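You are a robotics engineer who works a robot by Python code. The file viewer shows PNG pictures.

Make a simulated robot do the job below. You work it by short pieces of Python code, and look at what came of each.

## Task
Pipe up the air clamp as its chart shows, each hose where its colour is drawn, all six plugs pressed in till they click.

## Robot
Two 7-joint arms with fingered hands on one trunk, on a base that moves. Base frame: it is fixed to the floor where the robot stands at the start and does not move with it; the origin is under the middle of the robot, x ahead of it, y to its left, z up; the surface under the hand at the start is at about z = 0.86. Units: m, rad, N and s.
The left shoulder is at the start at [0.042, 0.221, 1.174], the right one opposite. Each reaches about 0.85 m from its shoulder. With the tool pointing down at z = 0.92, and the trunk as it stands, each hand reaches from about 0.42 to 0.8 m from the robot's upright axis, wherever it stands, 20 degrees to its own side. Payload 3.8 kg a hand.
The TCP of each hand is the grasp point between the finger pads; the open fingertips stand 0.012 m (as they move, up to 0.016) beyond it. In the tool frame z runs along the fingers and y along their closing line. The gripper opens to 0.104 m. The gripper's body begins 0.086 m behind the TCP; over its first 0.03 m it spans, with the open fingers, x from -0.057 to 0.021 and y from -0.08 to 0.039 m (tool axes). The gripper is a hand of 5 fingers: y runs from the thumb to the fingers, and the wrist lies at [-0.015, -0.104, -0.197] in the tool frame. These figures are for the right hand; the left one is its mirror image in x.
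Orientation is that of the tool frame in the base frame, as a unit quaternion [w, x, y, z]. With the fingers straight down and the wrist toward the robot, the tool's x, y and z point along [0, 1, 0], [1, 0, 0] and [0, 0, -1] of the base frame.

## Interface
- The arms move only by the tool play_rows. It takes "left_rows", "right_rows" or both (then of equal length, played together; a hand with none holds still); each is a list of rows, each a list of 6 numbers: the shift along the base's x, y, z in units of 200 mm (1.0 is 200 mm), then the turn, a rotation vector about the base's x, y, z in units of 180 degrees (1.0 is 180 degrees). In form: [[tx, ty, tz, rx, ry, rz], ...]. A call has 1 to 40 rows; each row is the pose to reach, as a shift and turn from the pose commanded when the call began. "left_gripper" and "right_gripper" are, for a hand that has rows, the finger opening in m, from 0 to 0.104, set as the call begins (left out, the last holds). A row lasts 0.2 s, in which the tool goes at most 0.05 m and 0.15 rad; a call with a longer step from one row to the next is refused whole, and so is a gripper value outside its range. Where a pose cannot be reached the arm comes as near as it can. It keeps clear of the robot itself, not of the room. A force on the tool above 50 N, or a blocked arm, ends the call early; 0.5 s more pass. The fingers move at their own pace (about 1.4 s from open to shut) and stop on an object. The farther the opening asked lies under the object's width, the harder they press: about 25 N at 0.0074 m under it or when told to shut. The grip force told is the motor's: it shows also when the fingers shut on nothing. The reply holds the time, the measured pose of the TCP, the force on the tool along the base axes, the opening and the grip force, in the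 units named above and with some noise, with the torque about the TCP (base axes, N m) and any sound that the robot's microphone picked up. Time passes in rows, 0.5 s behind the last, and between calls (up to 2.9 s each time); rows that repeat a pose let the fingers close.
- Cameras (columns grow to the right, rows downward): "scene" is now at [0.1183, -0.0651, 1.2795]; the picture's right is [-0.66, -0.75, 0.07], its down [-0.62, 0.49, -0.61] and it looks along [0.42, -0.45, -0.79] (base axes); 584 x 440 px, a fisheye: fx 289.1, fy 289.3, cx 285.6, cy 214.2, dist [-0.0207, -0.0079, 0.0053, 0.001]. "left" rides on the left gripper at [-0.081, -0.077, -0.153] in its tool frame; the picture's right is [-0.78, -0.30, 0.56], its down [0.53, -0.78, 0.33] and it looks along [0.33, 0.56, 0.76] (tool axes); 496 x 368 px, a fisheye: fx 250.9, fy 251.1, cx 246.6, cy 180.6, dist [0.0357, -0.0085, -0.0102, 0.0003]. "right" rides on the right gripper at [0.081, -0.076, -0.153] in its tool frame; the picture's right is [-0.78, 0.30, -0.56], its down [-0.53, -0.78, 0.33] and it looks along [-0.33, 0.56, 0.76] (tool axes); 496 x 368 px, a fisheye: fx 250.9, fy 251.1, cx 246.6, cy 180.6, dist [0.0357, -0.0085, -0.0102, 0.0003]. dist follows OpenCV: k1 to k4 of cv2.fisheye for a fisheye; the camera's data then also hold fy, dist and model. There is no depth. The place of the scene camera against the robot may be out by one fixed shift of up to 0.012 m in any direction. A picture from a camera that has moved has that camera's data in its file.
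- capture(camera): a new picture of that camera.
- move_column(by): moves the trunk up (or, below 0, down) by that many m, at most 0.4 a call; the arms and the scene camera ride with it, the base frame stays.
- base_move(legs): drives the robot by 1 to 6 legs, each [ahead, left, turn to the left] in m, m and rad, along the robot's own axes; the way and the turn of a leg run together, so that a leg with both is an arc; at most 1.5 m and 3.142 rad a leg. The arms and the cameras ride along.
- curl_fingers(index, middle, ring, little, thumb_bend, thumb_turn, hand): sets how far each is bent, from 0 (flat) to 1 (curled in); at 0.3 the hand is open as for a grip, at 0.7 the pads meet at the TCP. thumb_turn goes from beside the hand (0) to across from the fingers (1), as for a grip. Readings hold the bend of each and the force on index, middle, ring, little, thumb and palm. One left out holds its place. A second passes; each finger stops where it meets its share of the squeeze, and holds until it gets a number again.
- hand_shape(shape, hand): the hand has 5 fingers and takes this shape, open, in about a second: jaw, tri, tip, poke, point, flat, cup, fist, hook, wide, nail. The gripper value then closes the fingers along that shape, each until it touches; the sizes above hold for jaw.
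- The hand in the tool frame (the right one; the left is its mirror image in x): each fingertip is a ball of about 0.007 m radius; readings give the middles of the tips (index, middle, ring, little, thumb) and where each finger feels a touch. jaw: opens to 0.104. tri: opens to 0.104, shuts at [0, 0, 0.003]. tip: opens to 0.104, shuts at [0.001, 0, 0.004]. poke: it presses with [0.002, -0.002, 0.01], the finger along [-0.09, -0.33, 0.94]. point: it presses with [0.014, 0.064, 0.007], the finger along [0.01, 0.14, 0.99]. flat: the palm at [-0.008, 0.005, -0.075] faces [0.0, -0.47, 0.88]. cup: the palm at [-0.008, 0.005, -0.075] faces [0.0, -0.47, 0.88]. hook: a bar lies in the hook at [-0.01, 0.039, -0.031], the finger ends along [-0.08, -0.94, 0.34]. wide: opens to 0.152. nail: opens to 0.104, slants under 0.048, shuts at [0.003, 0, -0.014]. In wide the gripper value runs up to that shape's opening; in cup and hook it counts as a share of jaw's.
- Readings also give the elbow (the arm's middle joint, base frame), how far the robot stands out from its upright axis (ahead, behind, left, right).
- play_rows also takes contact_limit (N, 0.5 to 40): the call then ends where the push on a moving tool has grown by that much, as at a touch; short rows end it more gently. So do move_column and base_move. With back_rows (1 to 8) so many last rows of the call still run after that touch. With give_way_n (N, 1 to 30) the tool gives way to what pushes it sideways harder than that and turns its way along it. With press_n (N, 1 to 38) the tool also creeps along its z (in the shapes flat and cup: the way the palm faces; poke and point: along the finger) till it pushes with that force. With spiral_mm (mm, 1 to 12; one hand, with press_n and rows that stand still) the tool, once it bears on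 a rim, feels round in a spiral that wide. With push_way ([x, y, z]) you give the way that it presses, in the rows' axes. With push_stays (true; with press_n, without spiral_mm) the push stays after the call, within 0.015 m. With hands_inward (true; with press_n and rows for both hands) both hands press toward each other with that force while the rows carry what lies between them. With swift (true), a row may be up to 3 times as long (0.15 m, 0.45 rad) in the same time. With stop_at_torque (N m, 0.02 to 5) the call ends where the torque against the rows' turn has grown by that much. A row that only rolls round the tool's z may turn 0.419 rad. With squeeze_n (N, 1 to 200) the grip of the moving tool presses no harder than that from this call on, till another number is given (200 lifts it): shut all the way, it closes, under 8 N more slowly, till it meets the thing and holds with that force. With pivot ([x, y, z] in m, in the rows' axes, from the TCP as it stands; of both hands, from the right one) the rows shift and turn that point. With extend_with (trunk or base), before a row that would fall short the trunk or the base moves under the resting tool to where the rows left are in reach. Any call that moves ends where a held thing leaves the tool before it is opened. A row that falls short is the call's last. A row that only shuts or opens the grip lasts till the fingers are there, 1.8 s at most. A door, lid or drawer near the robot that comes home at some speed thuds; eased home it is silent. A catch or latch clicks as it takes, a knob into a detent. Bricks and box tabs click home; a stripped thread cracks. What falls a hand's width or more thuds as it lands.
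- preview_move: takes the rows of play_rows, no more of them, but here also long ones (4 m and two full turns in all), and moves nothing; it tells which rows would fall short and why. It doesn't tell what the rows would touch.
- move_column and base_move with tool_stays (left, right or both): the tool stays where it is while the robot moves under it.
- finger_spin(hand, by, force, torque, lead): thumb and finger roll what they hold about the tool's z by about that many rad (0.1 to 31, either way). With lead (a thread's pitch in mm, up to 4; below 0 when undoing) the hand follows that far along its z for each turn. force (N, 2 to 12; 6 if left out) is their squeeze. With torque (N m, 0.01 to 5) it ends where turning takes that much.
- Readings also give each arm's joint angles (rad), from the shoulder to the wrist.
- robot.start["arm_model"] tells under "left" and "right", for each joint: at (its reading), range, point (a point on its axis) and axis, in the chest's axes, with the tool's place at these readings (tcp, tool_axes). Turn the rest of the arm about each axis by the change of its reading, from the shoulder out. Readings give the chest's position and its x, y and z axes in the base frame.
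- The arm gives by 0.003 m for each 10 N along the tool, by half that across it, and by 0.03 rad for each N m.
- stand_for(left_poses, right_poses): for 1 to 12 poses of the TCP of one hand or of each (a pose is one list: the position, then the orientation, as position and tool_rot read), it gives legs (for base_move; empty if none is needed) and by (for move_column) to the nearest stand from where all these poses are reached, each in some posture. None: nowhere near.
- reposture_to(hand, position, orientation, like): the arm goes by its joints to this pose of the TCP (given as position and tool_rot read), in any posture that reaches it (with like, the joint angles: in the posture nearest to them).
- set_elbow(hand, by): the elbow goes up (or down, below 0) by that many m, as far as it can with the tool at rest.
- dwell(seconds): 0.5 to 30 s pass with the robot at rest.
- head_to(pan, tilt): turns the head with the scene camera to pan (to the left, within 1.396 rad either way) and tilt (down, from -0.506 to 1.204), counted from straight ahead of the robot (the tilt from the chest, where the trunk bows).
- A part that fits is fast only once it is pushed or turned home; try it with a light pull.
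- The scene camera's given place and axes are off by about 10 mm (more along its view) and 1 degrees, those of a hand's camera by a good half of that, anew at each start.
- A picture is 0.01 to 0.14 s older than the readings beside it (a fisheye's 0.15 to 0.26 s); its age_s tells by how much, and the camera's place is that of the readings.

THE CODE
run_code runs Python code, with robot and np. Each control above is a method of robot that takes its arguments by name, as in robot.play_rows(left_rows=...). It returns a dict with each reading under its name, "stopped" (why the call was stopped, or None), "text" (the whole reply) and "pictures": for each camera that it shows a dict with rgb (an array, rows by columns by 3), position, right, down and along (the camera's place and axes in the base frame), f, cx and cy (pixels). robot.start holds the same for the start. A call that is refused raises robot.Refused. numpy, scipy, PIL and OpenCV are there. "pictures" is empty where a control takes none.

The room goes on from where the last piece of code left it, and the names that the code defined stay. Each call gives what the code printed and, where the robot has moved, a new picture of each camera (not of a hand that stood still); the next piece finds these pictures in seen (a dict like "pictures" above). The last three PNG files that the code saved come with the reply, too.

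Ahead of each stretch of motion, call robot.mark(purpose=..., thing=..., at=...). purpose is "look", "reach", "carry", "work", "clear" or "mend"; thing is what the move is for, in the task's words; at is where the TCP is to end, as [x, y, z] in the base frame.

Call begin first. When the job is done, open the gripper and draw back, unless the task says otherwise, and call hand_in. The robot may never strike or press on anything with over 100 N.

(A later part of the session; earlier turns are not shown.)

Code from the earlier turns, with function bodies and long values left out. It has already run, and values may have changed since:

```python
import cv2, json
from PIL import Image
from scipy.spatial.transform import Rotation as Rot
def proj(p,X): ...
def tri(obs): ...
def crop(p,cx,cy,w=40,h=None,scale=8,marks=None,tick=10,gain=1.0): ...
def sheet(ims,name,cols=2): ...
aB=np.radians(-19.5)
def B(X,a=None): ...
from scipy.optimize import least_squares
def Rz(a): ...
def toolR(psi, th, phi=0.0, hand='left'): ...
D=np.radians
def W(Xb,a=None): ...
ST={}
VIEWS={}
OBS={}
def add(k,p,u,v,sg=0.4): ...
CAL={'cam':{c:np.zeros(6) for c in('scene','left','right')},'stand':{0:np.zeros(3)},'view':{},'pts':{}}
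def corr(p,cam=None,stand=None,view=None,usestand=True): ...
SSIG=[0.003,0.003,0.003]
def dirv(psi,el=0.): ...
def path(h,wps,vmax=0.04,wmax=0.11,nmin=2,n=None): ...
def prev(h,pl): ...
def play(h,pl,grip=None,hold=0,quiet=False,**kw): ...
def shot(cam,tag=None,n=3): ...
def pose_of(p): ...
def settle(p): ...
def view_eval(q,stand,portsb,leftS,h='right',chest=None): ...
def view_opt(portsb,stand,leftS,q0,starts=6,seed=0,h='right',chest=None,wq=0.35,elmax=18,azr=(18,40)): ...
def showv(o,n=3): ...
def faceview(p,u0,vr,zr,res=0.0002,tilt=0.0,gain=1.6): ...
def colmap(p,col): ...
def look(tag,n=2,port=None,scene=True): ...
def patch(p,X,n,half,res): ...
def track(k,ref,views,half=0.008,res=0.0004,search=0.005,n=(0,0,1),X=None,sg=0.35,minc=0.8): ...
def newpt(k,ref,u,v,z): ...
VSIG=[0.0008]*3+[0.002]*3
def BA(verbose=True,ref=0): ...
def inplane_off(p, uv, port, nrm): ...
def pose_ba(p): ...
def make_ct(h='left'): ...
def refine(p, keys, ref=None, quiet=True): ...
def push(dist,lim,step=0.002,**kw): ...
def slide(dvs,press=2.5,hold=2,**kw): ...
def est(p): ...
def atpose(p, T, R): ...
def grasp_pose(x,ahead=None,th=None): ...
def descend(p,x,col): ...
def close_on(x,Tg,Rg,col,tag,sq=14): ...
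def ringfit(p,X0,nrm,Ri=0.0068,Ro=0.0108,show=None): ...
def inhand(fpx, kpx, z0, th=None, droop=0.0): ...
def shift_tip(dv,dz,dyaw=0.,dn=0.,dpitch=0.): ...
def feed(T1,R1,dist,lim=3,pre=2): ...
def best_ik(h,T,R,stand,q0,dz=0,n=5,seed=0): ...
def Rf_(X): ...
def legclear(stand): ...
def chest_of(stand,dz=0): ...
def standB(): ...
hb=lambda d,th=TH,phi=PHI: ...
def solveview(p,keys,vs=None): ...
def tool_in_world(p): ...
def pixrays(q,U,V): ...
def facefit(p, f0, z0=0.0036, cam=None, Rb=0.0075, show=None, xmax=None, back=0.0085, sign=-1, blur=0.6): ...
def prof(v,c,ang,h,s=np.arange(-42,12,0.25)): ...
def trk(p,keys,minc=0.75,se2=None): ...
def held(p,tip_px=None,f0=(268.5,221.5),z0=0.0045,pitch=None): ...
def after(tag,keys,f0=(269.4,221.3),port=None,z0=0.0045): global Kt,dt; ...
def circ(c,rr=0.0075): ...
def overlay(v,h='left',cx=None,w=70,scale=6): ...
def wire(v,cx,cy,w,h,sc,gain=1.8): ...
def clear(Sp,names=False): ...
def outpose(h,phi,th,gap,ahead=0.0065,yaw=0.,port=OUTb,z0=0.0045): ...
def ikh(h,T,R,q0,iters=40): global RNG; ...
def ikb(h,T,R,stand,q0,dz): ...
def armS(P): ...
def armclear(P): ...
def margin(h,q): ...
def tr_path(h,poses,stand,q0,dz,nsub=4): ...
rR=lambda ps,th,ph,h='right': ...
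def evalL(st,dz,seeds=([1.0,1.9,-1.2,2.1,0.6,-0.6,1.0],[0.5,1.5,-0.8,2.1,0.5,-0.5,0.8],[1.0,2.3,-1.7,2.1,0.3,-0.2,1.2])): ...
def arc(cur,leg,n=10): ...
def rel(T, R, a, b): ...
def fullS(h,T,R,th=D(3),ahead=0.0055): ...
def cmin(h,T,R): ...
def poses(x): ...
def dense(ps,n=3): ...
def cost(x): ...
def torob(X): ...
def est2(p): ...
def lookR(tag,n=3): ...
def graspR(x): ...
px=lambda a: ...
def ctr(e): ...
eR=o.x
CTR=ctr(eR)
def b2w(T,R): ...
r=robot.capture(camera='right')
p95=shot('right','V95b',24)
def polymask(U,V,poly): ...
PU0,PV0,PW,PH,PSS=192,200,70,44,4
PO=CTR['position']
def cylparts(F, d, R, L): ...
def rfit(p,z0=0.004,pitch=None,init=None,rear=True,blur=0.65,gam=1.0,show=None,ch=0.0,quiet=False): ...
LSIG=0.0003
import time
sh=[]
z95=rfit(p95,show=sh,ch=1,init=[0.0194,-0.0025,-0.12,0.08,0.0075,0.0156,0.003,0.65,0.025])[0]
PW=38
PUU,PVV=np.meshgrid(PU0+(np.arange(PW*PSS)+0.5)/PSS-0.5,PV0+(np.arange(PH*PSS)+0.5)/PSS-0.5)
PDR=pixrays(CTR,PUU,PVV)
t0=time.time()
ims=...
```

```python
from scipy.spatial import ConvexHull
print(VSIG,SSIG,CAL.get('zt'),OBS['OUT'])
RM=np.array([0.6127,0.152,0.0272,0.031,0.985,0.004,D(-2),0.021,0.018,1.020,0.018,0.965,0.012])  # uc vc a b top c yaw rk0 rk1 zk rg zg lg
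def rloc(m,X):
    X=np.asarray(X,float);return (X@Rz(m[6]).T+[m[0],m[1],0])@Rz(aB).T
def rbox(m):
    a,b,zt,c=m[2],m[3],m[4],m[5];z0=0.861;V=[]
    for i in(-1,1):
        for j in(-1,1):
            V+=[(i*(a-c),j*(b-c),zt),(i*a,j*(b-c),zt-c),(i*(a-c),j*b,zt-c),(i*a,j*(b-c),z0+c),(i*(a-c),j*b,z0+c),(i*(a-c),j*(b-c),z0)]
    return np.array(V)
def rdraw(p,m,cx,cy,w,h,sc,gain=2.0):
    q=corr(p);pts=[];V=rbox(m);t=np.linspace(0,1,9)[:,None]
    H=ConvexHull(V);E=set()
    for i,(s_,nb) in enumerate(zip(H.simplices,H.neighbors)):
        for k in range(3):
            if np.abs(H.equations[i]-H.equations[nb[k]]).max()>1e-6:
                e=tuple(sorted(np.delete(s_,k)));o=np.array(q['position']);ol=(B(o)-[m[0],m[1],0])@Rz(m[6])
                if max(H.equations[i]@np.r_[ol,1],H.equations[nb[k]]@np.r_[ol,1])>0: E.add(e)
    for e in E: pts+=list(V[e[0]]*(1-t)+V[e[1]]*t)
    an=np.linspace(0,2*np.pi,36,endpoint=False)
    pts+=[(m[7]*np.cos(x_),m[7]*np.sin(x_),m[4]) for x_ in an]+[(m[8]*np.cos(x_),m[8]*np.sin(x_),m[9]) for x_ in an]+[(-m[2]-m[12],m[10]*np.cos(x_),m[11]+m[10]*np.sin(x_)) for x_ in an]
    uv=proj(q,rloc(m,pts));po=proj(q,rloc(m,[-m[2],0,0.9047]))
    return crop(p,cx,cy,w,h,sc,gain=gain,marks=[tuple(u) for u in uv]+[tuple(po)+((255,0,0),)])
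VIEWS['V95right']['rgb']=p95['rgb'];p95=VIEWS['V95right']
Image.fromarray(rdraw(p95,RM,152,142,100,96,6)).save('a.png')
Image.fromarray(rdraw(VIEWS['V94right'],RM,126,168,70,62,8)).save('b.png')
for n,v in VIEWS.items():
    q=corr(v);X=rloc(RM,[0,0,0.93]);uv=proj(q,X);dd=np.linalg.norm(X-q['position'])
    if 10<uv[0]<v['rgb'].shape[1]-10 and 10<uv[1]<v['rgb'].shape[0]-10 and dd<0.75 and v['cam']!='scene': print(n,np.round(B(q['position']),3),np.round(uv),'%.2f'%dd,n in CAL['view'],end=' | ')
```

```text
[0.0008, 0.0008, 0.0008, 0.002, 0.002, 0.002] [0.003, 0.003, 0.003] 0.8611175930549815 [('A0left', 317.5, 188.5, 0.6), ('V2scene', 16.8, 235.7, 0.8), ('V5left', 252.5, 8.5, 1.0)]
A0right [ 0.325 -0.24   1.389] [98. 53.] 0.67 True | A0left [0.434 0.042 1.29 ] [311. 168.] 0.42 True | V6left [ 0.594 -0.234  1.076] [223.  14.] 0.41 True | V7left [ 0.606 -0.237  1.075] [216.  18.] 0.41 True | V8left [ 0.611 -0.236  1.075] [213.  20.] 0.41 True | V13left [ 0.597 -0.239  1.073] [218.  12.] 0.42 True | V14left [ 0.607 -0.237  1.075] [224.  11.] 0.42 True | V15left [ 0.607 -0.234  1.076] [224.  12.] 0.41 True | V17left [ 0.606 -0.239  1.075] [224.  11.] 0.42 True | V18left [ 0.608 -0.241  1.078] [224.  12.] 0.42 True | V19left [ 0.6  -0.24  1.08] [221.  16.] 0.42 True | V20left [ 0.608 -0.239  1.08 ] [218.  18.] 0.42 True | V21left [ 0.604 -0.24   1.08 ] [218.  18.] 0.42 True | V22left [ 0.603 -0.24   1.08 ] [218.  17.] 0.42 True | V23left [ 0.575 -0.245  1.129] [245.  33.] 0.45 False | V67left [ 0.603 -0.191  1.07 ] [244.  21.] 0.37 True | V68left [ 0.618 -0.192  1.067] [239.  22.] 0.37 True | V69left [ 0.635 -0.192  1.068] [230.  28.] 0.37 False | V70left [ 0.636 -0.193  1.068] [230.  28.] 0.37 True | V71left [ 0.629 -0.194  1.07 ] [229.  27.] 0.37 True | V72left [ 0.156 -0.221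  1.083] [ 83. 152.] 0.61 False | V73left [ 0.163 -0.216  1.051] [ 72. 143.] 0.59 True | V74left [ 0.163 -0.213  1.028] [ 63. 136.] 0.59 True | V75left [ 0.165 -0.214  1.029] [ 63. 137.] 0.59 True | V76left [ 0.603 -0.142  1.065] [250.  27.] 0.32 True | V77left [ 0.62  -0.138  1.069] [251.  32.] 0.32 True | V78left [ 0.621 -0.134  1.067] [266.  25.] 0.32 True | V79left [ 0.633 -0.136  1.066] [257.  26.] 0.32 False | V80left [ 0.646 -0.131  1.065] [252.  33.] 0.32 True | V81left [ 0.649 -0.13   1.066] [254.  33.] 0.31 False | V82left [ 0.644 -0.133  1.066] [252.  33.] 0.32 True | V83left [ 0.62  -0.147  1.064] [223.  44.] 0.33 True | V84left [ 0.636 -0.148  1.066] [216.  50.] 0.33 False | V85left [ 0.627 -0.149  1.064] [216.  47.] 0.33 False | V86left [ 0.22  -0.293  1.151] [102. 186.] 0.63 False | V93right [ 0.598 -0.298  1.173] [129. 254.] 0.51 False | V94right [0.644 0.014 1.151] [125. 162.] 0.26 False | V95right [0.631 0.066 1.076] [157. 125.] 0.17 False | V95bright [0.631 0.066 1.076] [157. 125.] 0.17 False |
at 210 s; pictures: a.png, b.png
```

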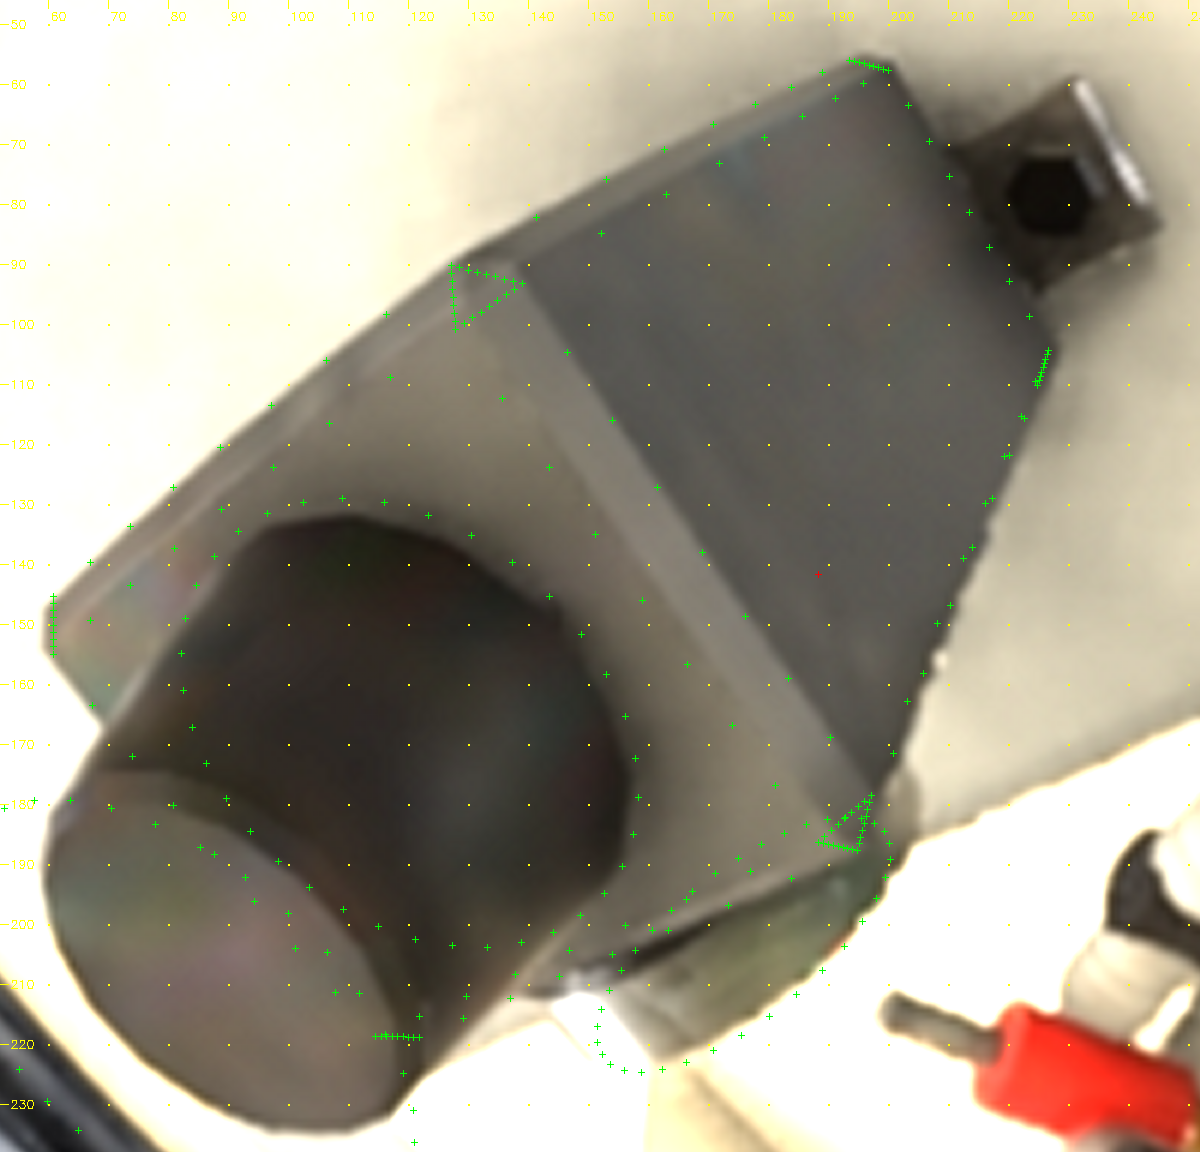

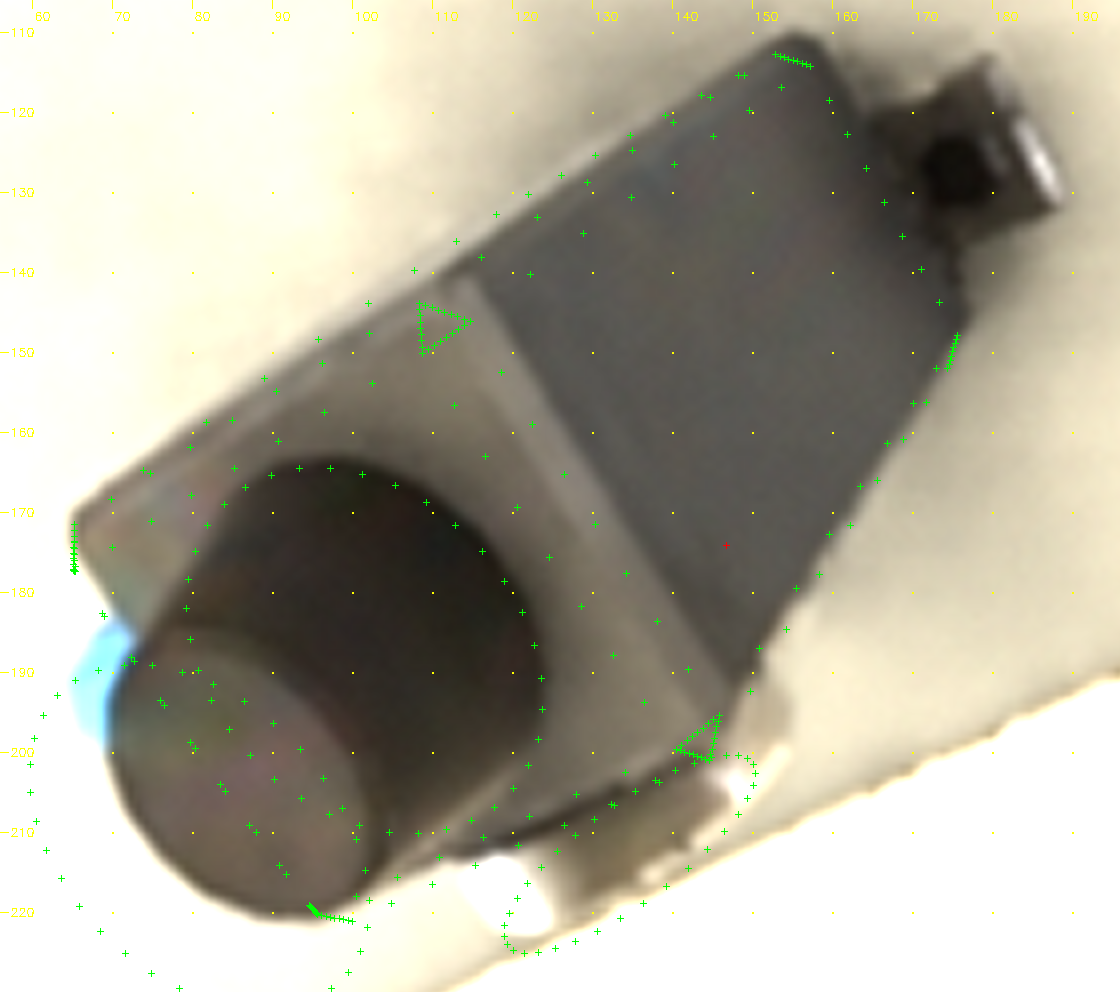

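```python
Kt=np.array([0.0346,-0.0042,0.007]);dt=np.array([1,-0.122,0.085]);dt/=np.linalg.norm(dt)
def aimR(dt,phi=76,yaw=-2,frac=1.0):
    ax=np.cross(dt,[1,0,0]);Ra=Rot.from_rotvec(ax/np.linalg.norm(ax)*np.arcsin(np.linalg.norm(ax))*frac).as_matrix()
    return toolR(D(yaw),0,D(phi),'right')@Ra
OUTb=B(CAL['pts']['OUT']);OUTb[2]=0.9047;print(OUTb)
for phi in (70,73,76,79):
  for gap in (0.012,0.0,-0.0156):
    R=aimR(dt,phi);T=OUTb-dirv(D(-2))*gap-R@Kt
    c=clear(fullS('right',T,R),True);print(phi,gap,np.round(T,4),{k:v[0] for k,v in c.items() if v[0]<0.035},'cam',np.round(T+R@CTR['position'],3))
```

```text
[0.5854 0.1526 0.9047]
70 0.012 [0.538  0.1504 0.9061] {'chart': 0.011, 'gus0.01': 0.018, 'reg': 0.013, 'table': 0.021, 'gauge': 0.028} cam [0.608 0.018 1.021]
70 0.0 [0.55   0.15   0.9061] {'chart': 0.021, 'gus0.01': 0.027, 'reg': 0.001, 'supply': 0.033, 'table': 0.021, 'gauge': 0.017} cam [0.62  0.018 1.021]
70 -0.0156 [0.5656 0.1495 0.9061] {'reg': -0.015, 'knob': 0.031, 'supply': 0.029, 'table': 0.021, 'gauge': 0.005} cam [0.636 0.017 1.021]
73 0.012 [0.538  0.1504 0.9059] {'chart': 0.014, 'gus0.01': 0.014, 'reg': 0.013, 'table': 0.018, 'gauge': 0.029} cam [0.608 0.012 1.014]
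73 0.0 [0.55   0.15   0.9059] {'chart': 0.025, 'gus0.01': 0.023, 'reg': 0.001, 'supply': 0.033, 'table': 0.018, 'gauge': 0.018} cam [0.62  0.012 1.014]
73 -0.0156 [0.5656 0.1494 0.9059] {'gus0.01': 0.033, 'reg': -0.015, 'knob': 0.033, 'supply': 0.029, 'table': 0.018, 'gauge': 0.007} cam [0.636 0.012 1.014]
76 0.012 [0.538  0.1503 0.9057] {'chart': 0.019, 'gus0.01': 0.01, 'reg': 0.013, 'table': 0.016, 'gauge': 0.03} cam [0.608 0.007 1.007]
76 0.0 [0.55   0.1499 0.9057] {'chart': 0.029, 'gus0.01': 0.02, 'reg': 0.001, 'supply': 0.033, 'table': 0.016, 'gauge': 0.019} cam [0.62  0.007 1.007]
76 -0.0156 [0.5656 0.1494 0.9057] {'gus0.01': 0.03, 'reg': -0.015, 'supply': 0.028, 'table': 0.016, 'gauge': 0.009} cam [0.636 0.006 1.007]
79 0.012 [0.538  0.1503 0.9055] {'chart': 0.023, 'gus0.01': 0.006, 'reg': 0.013, 'table': 0.013, 'gauge': 0.031} cam [0.608 0.002 0.999]
79 0.0 [0.55   0.1499 0.9055] {'chart': 0.033, 'gus0.01': 0.016, 'reg': 0.001, 'supply': 0.032, 'table': 0.013, 'gauge': 0.021} cam [0.62  0.001 0.999]
79 -0.0156 [0.5656 0.1493 0.9055] {'gus0.01': 0.027, 'reg': -0.015, 'supply': 0.028, 'table': 0.013, 'gauge': 0.012} cam [0.635 0.001 0.999]
at 210 s; pictures: none, as the robot has not moved
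```

```python
Rb_=aimR(dt,75);Tb_=OUTb-dirv(D(-2))*0.011-Rb_@Kt
Tw,Rw=b2w(Tb_,Rb_)
pl=path('right',[(Tw,Rw)],vmax=0.007,wmax=0.06);print(len(pl))
cs=[clear(fullS('right',B(T),Rz(-aB)@R),True) for T,R in pl]
mn={k:min(c[k][0] for c in cs) for k in cs[0]};print({k:v for k,v in mn.items() if v<0.04})
pr=prev('right',pl)
assert min(mn.values())>0.009 and 'every row' in pr['text']
r=play('right',pl,hold=2,contact_limit=3)
print(ST['right_fingertips'],ST.get('right_touch'))
p,T,R=lookR('V96',16);p96=p
F,K,d=facefit(p,(218,221),z0=0.004,cam=CTR,sign=1,back=0.008)
Image.fromarray(cv2.resize(np.asarray(p['rgb']).astype(np.uint8),None,fx=2.5,fy=2.5,interpolation=cv2.INTER_CUBIC)).save('a.png')
Image.fromarray(crop(p,225,220,45,32,12,gain=1.6)).save('b.png')
```

```text
12
{'chart': 0.017, 'gus0.01': 0.011, 'reg': 0.013, 'table': 0.016, 'gauge': 0.024}
preview: every row is in reach
right fingertips at the last pose, as now bent (base frame): [[0.564, -0.041, 0.895], [0.549, -0.032, 0.896], [0.507, -0.083, 0.93], [0.496, -0.08, 0.935], [0.561, -0.033, 0.919]]
t=212.6 stopped=None
right pos [ 0.555  -0.0388  0.907 ] bench [0.5361 0.1487 0.907 ] F [-0.7, -0.2, 0.4] Fb [-0.6 -0.4  0.4] T [-0.04, 0.01, 0.0] open 0.0092 grip 9.9 ff [4.1, 4.7, 0.0, 0.1, 8.2, 0.1]
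   q [1.333, 0.735, -1.21, 1.295, -1.84, 0.922, 0.105] elbow_b [ 0.461 -0.338  1.063]
{'left_mean force': [-0.15, -0.13, -0.54], 'right_mean force': [-0.27, -0.01, -0.45], 'right_touch': [[0.0079, 0.0051, 0.0045], [-0.0056, 0.0072, 0.004], None, None, [0.0003, -0.0064, 0.004]], "right joints allow a turn about the tool's z of": [4.189, -1.222], 'stops so far': 1}
   n=14 err_b [-0.0016 -0.0015  0.0012] rot [ 0.001 -0.004 -0.001]
[[0.0091, 0.0106, 0.0036], [-0.0092, 0.011, 0.0039], [-0.0246, -0.0035, -0.0661], [-0.0366, -0.0062, -0.0701], [-0.0003, -0.0126, 0.0027]] [[0.0079, 0.0051, 0.0045], [-0.0056, 0.0072, 0.004], None, None, [0.0003, -0.0064, 0.004]]
V96right front [ 0.0195 -0.0026  0.0055] px [217.7 221.5] tip px [198.4 213.7] yaw -6.7 pitch(tool) 4.5 +-0.3 r 0.0071 cost 1372
at 213 s; pictures: scene, right, a.png, b.png
```

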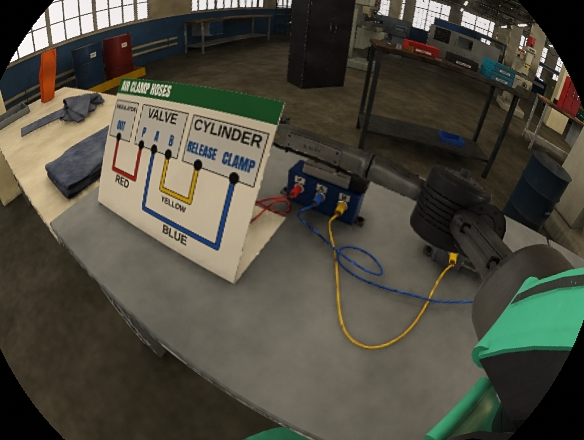

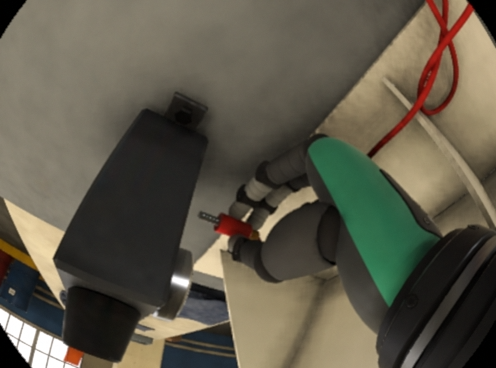

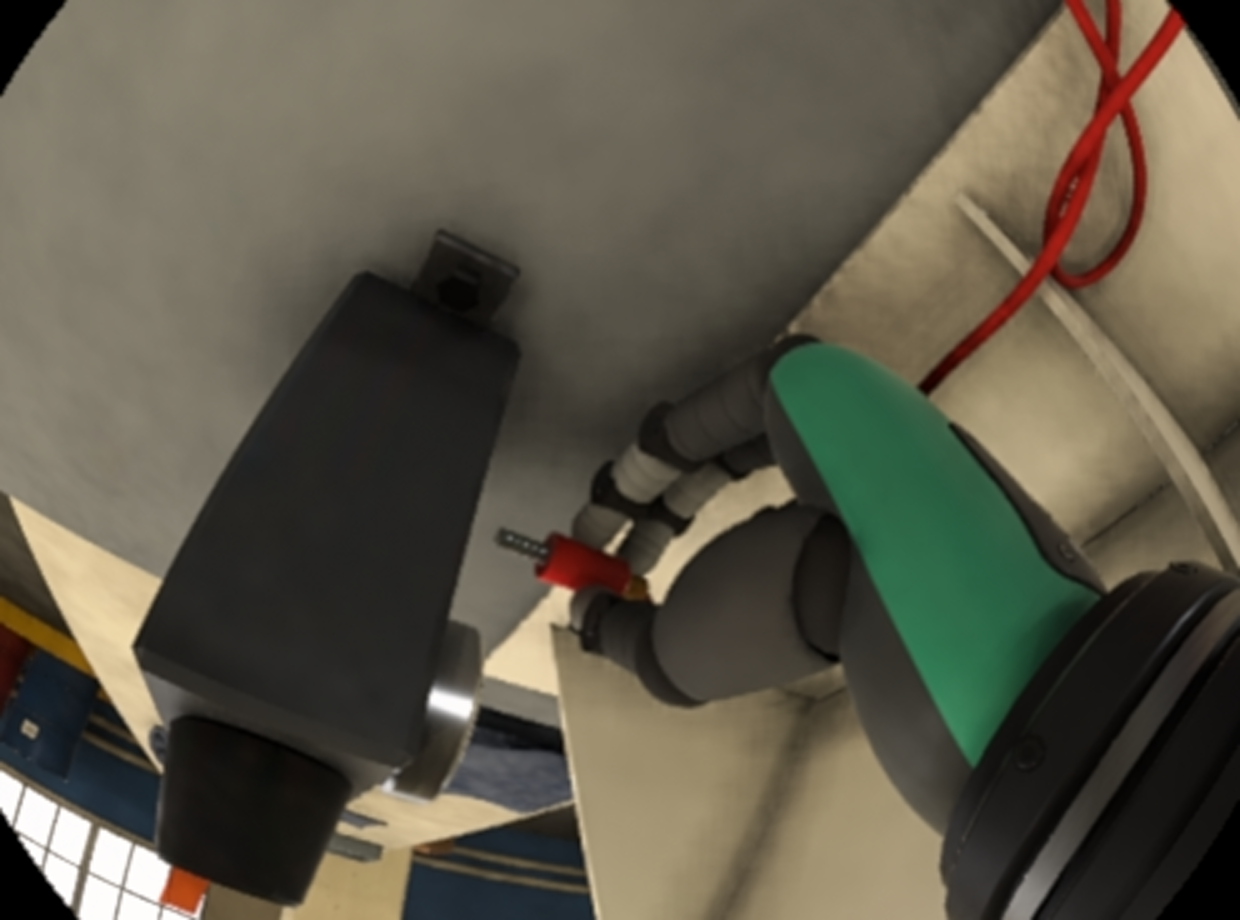

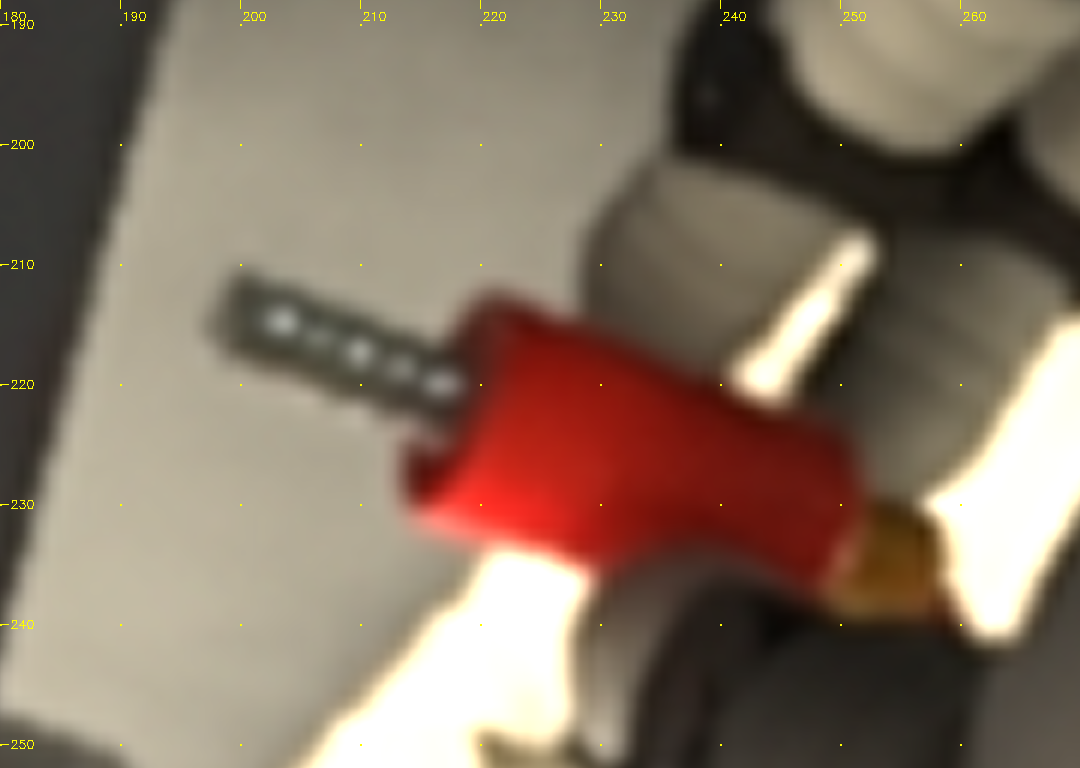

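```python
from scipy.ndimage import map_coordinates,gaussian_filter
print(np.round(B(pose_of(p96)[0]),4),np.round(B(pose_of(p95)[0]),4))
RM=np.array([0.6130,0.152,0.0278,0.031,0.9855,0.003,D(-2),0.020,0.0165,1.014,0.018,0.9645,0.011])
Image.fromarray(rdraw(p96,RM,132,228,88,140,4.2,gain=2.4)).save('a.png')
q=corr(p96);ims=[]
for k in ['gus','gus2','footL']:
    uv=proj(q,CAL['pts'][k]);im=crop(p96,uv[0],uv[1],12,12,11,marks=[uv],gain=1.3,tick=5);cv2.putText(im,k,(5,255),0,0.6,(255,0,0),2);ims.append(im);print(k,np.round(uv,1))
q=corr(p95)
for k in ['gus','gus2','foot']:
    uv=proj(q,CAL['pts'][k]);im=crop(p95,uv[0],uv[1],12,12,11,marks=[uv],gain=1.0,tick=5);cv2.putText(im,k,(5,255),0,0.6,(255,0,0),2);ims.append(im);print(k,np.round(uv,1))
sheet(ims,'b.png',3)
ims=[crop(p96,186,110,24,22,9,gain=3.5,tick=5),crop(p95,228,77,24,22,9,gain=3,tick=5),crop(VIEWS['V94right'],176,126,24,22,9,gain=3,tick=5),crop(VIEWS['V93right'],147,218,24,22,9,gain=3,tick=5),crop(p95,376,20,24,22,9,gain=3,tick=5),crop(VIEWS['V94right'],284,78,24,22,9,gain=3,tick=5)]
sheet(ims,'c.png',3)
```

```text
[0.5362 0.1517 0.9062] [0.5166 0.1389 0.9432]
gus [386.   70.6]
gus2 [220.4 247.7]
footL [189.7 269.1]
gus [368.6 122.1]
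gus2 [161.6 215.1]
foot [436.8  83.7]
at 213 s; pictures: a.png, b.png, c.png
```

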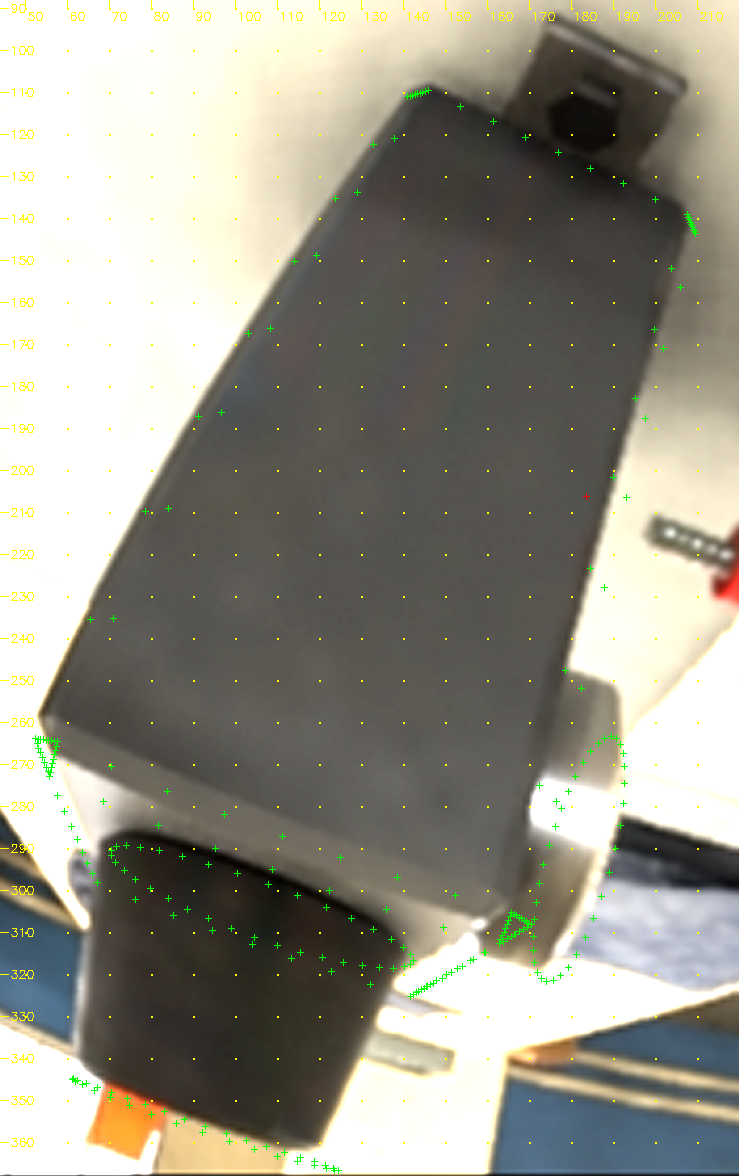

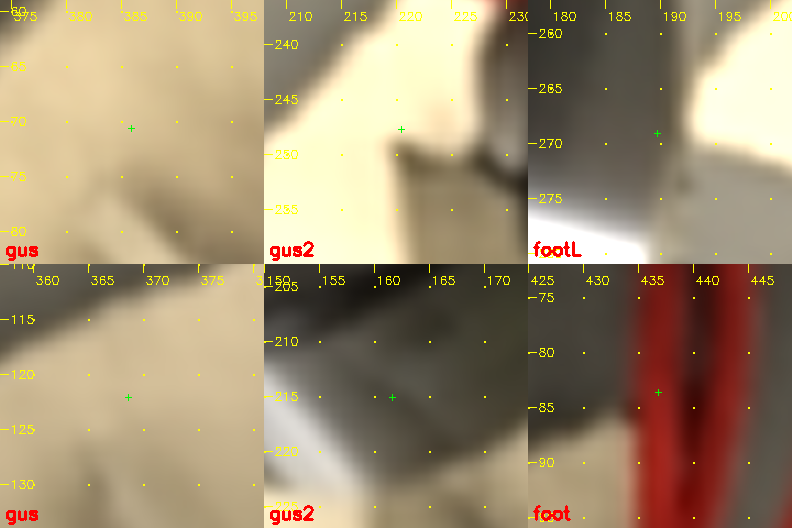

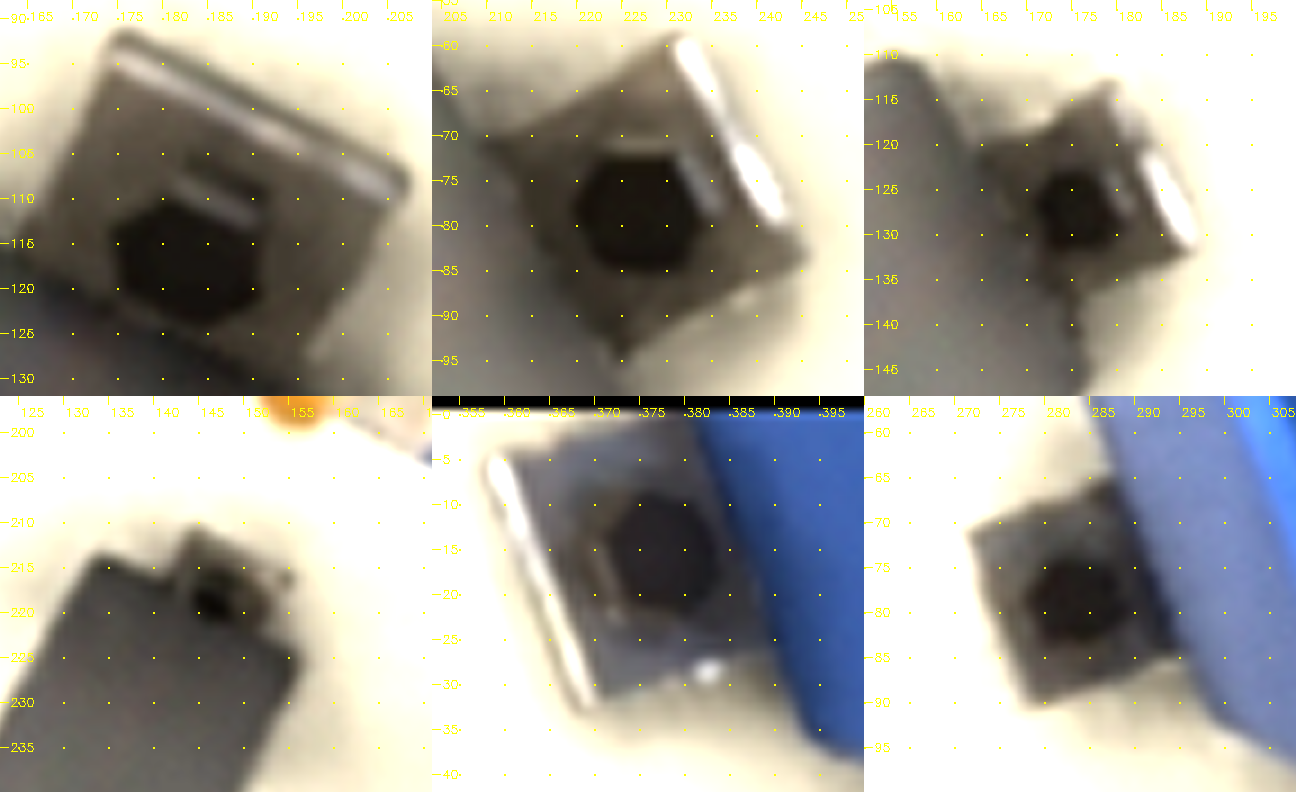

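```python
V93,V94=VIEWS['V93right'],VIEWS['V94right']
MK={'rbolt':{'V96right':(182.8,116.9),'V95right':(226.8,78.4),'V94right':(175.2,127.3),'V93right':(146.5,218.8)},
'vboltL':{'V95right':(377.6,15.3),'V94right':(283.4,78.6)},
'rfB':{'V96right':(174.8,91.0),'V95right':(231.6,58.3),'V94right':(179.6,112.6),'V93right':(144.3,210.0)},
'rfF':{'V96right':(208,107.5),'V95right':(246.2,83.6),'V94right':(189,131.6),'V93right':(156,215.5)}}
add('gus2',p96,219.3,248.7,0.8)
PRI={'V93right':[(0.5357,-0.1727,1.0485),(0.5344,-0.1702,1.0478)],'V94right':[(0.5382,0.0584,1.0033),(0.5378,0.0598,1.0049)],'V95right':[(0.5166,0.1372,0.9429),(0.5173,0.1378,0.9432)],'V96right':[(0.5361,0.1487,0.907),(0.5377,0.1502,0.9058)]}
def vprior(n):
    T=pose_of(VIEWS[n])[0];return np.r_[(T+sum(W(a) for a in PRI[n]))/(1+len(PRI[n]))-T,0,0,0]
# m: uc vc a b top c yaw rk0 rk1 zk rg zg lg ck
RM=np.array([0.6130,0.152,0.0272,0.031,0.9835,0.003,D(-2),0.020,0.0175,1.013,0.0195,0.962,0.011,0.0015])
def inside(m,X,eps=0.0004):
    a,b,zt,c=m[2],m[3],m[4],m[5];x,y,z=np.abs(X[...,0]),np.abs(X[...,1]),X[...,2]
    box=(x<a-eps)&(y<b-eps)&(z<zt-eps)&(x+y<a+b-c-eps)&(x+z<a+zt-c-eps)&(y+z<b+zt-c-eps)
    rr=m[7]+(m[8]-m[7])*(z-zt)/(m[9]-m[13]-zt);r_=np.hypot(x,y);kn=(r_<rr-eps)&(z>zt-0.001)&(z<m[9]-eps)&(r_+z<m[8]+m[9]-m[13]-eps)
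    ga=(X[...,0]<-a+0.001)&(X[...,0]>-a-m[12]+eps)&(np.hypot(y,z-m[11])<m[10]-eps)
    return box|kn|ga
def espec(m,ol):
    # list of functions m-> (N,2,3) point and a near point along the edge, with a tag
    S_=[];V=rbox(m);H=ConvexHull(V);E={}
    for i,(s_,nb) in enumerate(zip(H.simplices,H.neighbors)):
        for k in range(3):
            if np.abs(H.equations[i]-H.equations[nb[k]]).max()>1e-6:
                e=tuple(sorted(np.delete(s_,k)));f1,f2=H.equations[i]@np.r_[ol,1]>0,H.equations[nb[k]]@np.r_[ol,1]>0
                L=np.linalg.norm(V[e[0]]-V[e[1]])
                if L<0.02 or max(V[e[0],2],V[e[1],2])<0.87: continue
                if f1!=f2: E[e]='sil'
                elif f1 and f2 and abs(V[e[0],1]+m[3])<1e-6 and abs(V[e[1],1]+m[3])<1e-6 and V[e[0],2]>0.9 and V[e[1],2]>0.9: E[e]='cr'
    for e,tag in E.items():
        n=int(np.linalg.norm(V[e[0]]-V[e[1]])/0.005)
        for t in np.linspace(0.08,0.92,n): S_.append((0,e[0],e[1],t,tag))
    for an in np.linspace(0,2*np.pi,40,endpoint=False):
        nr=np.array([np.cos(an),np.sin(an),0]);fc=(ol-nr*m[7])[:2]@nr[:2]>0
        if fc: S_.append((1,an,0,0,'kb'))
        if ol[2]>m[9]+0.03:
            if fc: S_.append((1,an,2,0,'kt'))
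            else:
                P_=nr*m[8]+[0,0,m[9]-m[13]];S_.append((1,an,1 if (ol-P_)@(nr+[0,0,1])>0 else 2,0,'ks'))
        ng=np.array([0,np.cos(an),np.sin(an)])
        if (ol-ng*m[10]-[0,0,m[11]])@ng>0.01: S_.append((2,an,0,0,'gf'))
    for sg in(-1,1):
        for t in(0.2,0.4,0.6,0.8): S_.append((3,sg,0,t,'kg'))
        for t in(0.55,0.75): S_.append((4,sg,0,t,'gg'))
    return S_
def epts(m,ol,S_,dt_=0.0):
    V=rbox(m);out=[]
    for ty,i,j,t,tag in S_:
        if ty==0: out.append(V[i]+(V[j]-V[i])*(t+dt_))
        elif ty==1:
            r_,z=[(m[7],m[4]),(m[8],m[9]-m[13]),(m[8]-m[13],m[9])][j];out.append((r_*np.cos(i+dt_),r_*np.sin(i+dt_),z))
        elif ty==2: out.append((-m[2]-m[12],m[10]*np.cos(i+dt_),m[11]+m[10]*np.sin(i+dt_)))
        elif ty==3:
            h=m[9]-m[13]-m[4];k=(m[8]-m[7])/h;ro=m[7]+k*(ol[2]-m[4]);an=np.arctan2(ol[1],ol[0])+i*np.arccos(np.clip(ro/np.hypot(ol[0],ol[1]),-1,1));r_=m[7]+k*h*(t+dt_);out.append((r_*np.cos(an),r_*np.sin(an),m[4]+h*(t+dt_)))
        else:
            an=np.arctan2(ol[2]-m[11],ol[1])+i*np.arccos(m[10]/np.hypot(ol[1],ol[2]-m[11]));out.append((-m[2]-m[12]*(t+dt_),m[10]*np.cos(an),m[11]+m[10]*np.sin(an)))
    return np.array(out,float)
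def oloc(m,q): return (B(q['position'])-[m[0],m[1],0])@Rz(m[6])
def emeas(p,q,m,w):
    ol=oloc(m,q);S_=espec(m,ol);X=epts(m,ol,S_);dv=ol-X;dv/=np.linalg.norm(dv,axis=1)[:,None]
    vis=~inside(m,X[:,None]+dv[:,None]*np.linspace(0.0005,0.1,120)[None,:,None]).any(1)&~inside(m,X)
    uv=proj(q,rloc(m,X));tn=proj(q,rloc(m,epts(m,ol,S_,0.01)))-uv;tn/=np.linalg.norm(tn,axis=1)[:,None]+1e-12;nn=np.c_[-tn[:,1],tn[:,0]]
    g=gaussian_filter(np.asarray(p['rgb']).astype(np.float32).mean(2),0.4);ts=np.arange(-w-1,w+1.01,0.25);o=[]
    for k in np.where(vis)[0]:
        if not(4<uv[k,0]<g.shape[1]-5 and 4<uv[k,1]<g.shape[0]-5): continue
        pr=np.mean([map_coordinates(g,(uv[k]+nn[k]*ts[:,None]+tn[k]*s_).T[::-1],order=3,prefilter=False) for s_ in(-1,0,1)],0);gr=np.abs(np.gradient(pr,0.25));i=np.argmax(gr[4:-4])+4
        if i in(4,len(ts)-5) or gr[i]<(1.5 if S_[k][4] in('cr','kb','kt') else 4): continue
        de=(gr[i-1]-gr[i+1])/(2*(gr[i-1]-2*gr[i]+gr[i+1]));o.append((S_[k],uv[k]+nn[k]*(ts[i]+0.25*de),nn[k]))
    return [a[0] for a in o],np.array([a[1] for a in o]),np.array([a[2] for a in o])
def regfit(names,m,ws=(6,4,2.5,2),vs=np.array([0.0006]*3+[0.002]*3),state=None,fixm=None,esg=0.9):
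    nk=list(MK);nv=len(names);m0=m.copy();e0=np.array(eR);pv=np.array([vprior(n) for n in names])
    if state is None: state=dict(e=e0.copy(),sd=np.zeros(3),v={},X={k:tri([(corr(VIEWS[n]),*uv) for n,uv in MK[k].items()])[0] for k in nk})
    x=np.r_[m,state['e'],state['sd'],np.concatenate([state['v'].get(n,pv[i]) for i,n in enumerate(names)]),np.concatenate([state['X'][k] for k in nk])];nm=len(m)
    def un(x): return x[:nm],x[nm:nm+6],x[nm+6:nm+9],x[nm+9:nm+9+6*nv].reshape(-1,6),x[nm+9+6*nv:].reshape(-1,3)
    cam=lambda n,e,sd,v:corr(VIEWS[n],cam=e,view=v+np.r_[sd,0,0,0])
    old={n:[(CAL['pts'][k],o[1],o[2],o[3]) for k in OBS for o in OBS[k] if o[0]==n and k in CAL['pts']] for n in names}
    for w in ws:
        m,e,sd,v,X=un(x);ME=[emeas(VIEWS[n],cam(n,e,sd,v[i]),m,min(w,2.5) if n=='V93right' else w) for i,n in enumerate(names)]
        def f(x,rep=False):
            m,e,sd,v,X=un(x);res=[(e-e0)/np.array([0.0007]*3+[0.004]*3),sd/0.002,((v-pv)/vs).ravel(),(m-m0)/0.005,[(X[0,2]-0.8673)/0.0006,(X[1,2]-X[0,2])/0.0002,(X[2,2]-0.8611)/0.0006,(X[3,2]-0.8611)/0.0006]]
            res[3][6]=(m[6]-D(-2))/D(2)
            for i,n in enumerate(names):
                q=cam(n,e,sd,v[i]);S_,uv,nn=ME[i];r_=((proj(q,rloc(m,epts(m,oloc(m,q),S_)))-uv)*nn).sum(1);res.append(r_/esg);rp={}
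                for j,k in enumerate(nk):
                    if n in MK[k]: d_=proj(q,X[j])-MK[k][n];res.append(d_/(0.35 if 'bolt' in k else 0.7));rp[k]=np.round(d_,1).tolist()
                for j,(Xo,a,b,sg) in enumerate(old[n]): d_=proj(q,Xo)-[a,b];res.append(d_/max(sg,0.0008*250/np.linalg.norm(Xo-q['position'])));rp[j]=np.round(d_,1).tolist()
                if rep: print(n,len(r_),'edge med %.2f'%np.median(np.abs(r_)),'dv',np.round(B(v[i,:3]-pv[i,:3])*1000,1),np.round(B(v[i,3:])*1000,1),rp)
            return np.concatenate(res)
        o=least_squares(f,x,x_scale=0.001,loss='cauchy' if w<3 else 'soft_l1',f_scale=1.5,max_nfev=8,jac=lambda x:(lambda f0:np.array([(f(x+1e-5*e_)-f0)/1e-5 for e_ in np.eye(len(x))]).T)(f(x)));x=o.x
    f(x,True);m,e,sd,v,X=un(x);print('m',np.round(m,4),'yaw %.1f'%np.degrees(m[6]),'de',np.round((e-e0)*1000,1),'sd',np.round(B(sd)*1000,1),{k:np.round(B(X[j]),4).tolist() for j,k in enumerate(nk)},'cost %.0f'%o.cost)
    state=dict(e=e,sd=sd,v={n:v[i] for i,n in enumerate(names)},X={k:X[j] for j,k in enumerate(nk)},Q={n:cam(n,e,sd,v[i]) for i,n in enumerate(names)},ME=dict(zip(names,ME)),J=o.jac,x=x,un=un,cam=cam,names=names)
    return m,state
t0=time.time()
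RM1,RS=regfit(['V93right','V94right','V95right','V96right'],RM);print(time.time()-t0)
def rshow(n,m,st,cx,cy,w,h,sc,gain=2.0):
    q=st['Q'][n];S_,uv,nn=st['ME'][n];mu=proj(q,rloc(m,epts(m,oloc(m,q),S_)))
    return crop(VIEWS[n],cx,cy,w,h,sc,gain=gain,marks=[tuple(u)+((255,0,255),) for u in uv]+[tuple(u) for u in mu]+[tuple(proj(q,rloc(m,[-m[2],0,0.9047])))+((255,0,0),)])
Image.fromarray(rshow('V96right',RM1,RS,132,228,88,140,4.2,2.4)).save('a.png')
Image.fromarray(rshow('V95right',RM1,RS,140,142,88,96,6)).save('b.png')
Image.fromarray(rshow('V94right',RM1,RS,126,168,70,62,8)).save('c.png')
```

```text
V93right 156 edge med 0.17 dv [-0.1 -0.1  0.3] [ 0.6 -0.  -0.9] {'rbolt': [0.2, 0.0], 'rfB': [-0.5, 0.3], 'rfF': [-0.9, 0.9], 0: [0.6, 0.7], 1: [0.6, 0.2], 2: [-0.0, -0.5], 3: [-0.3, 0.3], 4: [0.2, 0.1], 5: [-0.2, 0.3], 6: [-0.2, -0.5]}
V94right 138 edge med 0.26 dv [ 0.   0.1 -0.4] [-1.   2.8 -1.8] {'rbolt': [0.2, 0.4], 'vboltL': [-0.0, 0.2], 'rfB': [0.0, 0.5], 'rfF': [0.5, -0.2], 0: [0.3, -0.7], 1: [-0.3, 0.0], 2: [-1.5, -0.2], 3: [-1.7, 0.2], 4: [0.2, -0.2]}
V95right 149 edge med 0.20 dv [ 1.4  0.3 -0.3] [-0.2 -1.3  0.6] {'rbolt': [-0.2, 0.1], 'vboltL': [0.0, -0.1], 'rfB': [0.4, -0.3], 'rfF': [0.1, 0.3]}
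V96right 115 edge med 0.31 dv [-0.5 -0.   0.3] [ 1.3 -2.8  2. ] {'rbolt': [-0.1, -0.4], 'rfB': [-0.2, 0.2], 'rfF': [-0.2, -0.0], 0: [0.1, -0.6]}
m [ 0.6136  0.1515  0.0274  0.0316  0.9837  0.0036 -0.02    0.0201  0.0156  1.0129  0.0216  0.9603  0.0106  0.0016] yaw -1.1 de [ 0.2 -0.2  0.  -1.7 -1.6 -3.1] sd [-0.4 -0.1 -0.9] {'rbolt': [0.61, 0.109, 0.8675], 'vboltL': [0.6064, -0.0268, 0.8675], 'rfB': [0.6223, 0.0976, 0.8608], 'rfF': [0.5972, 0.0981, 0.8609]} cost 81
20.65706729888916
at 213 s; pictures: a.png, b.png, c.png
```

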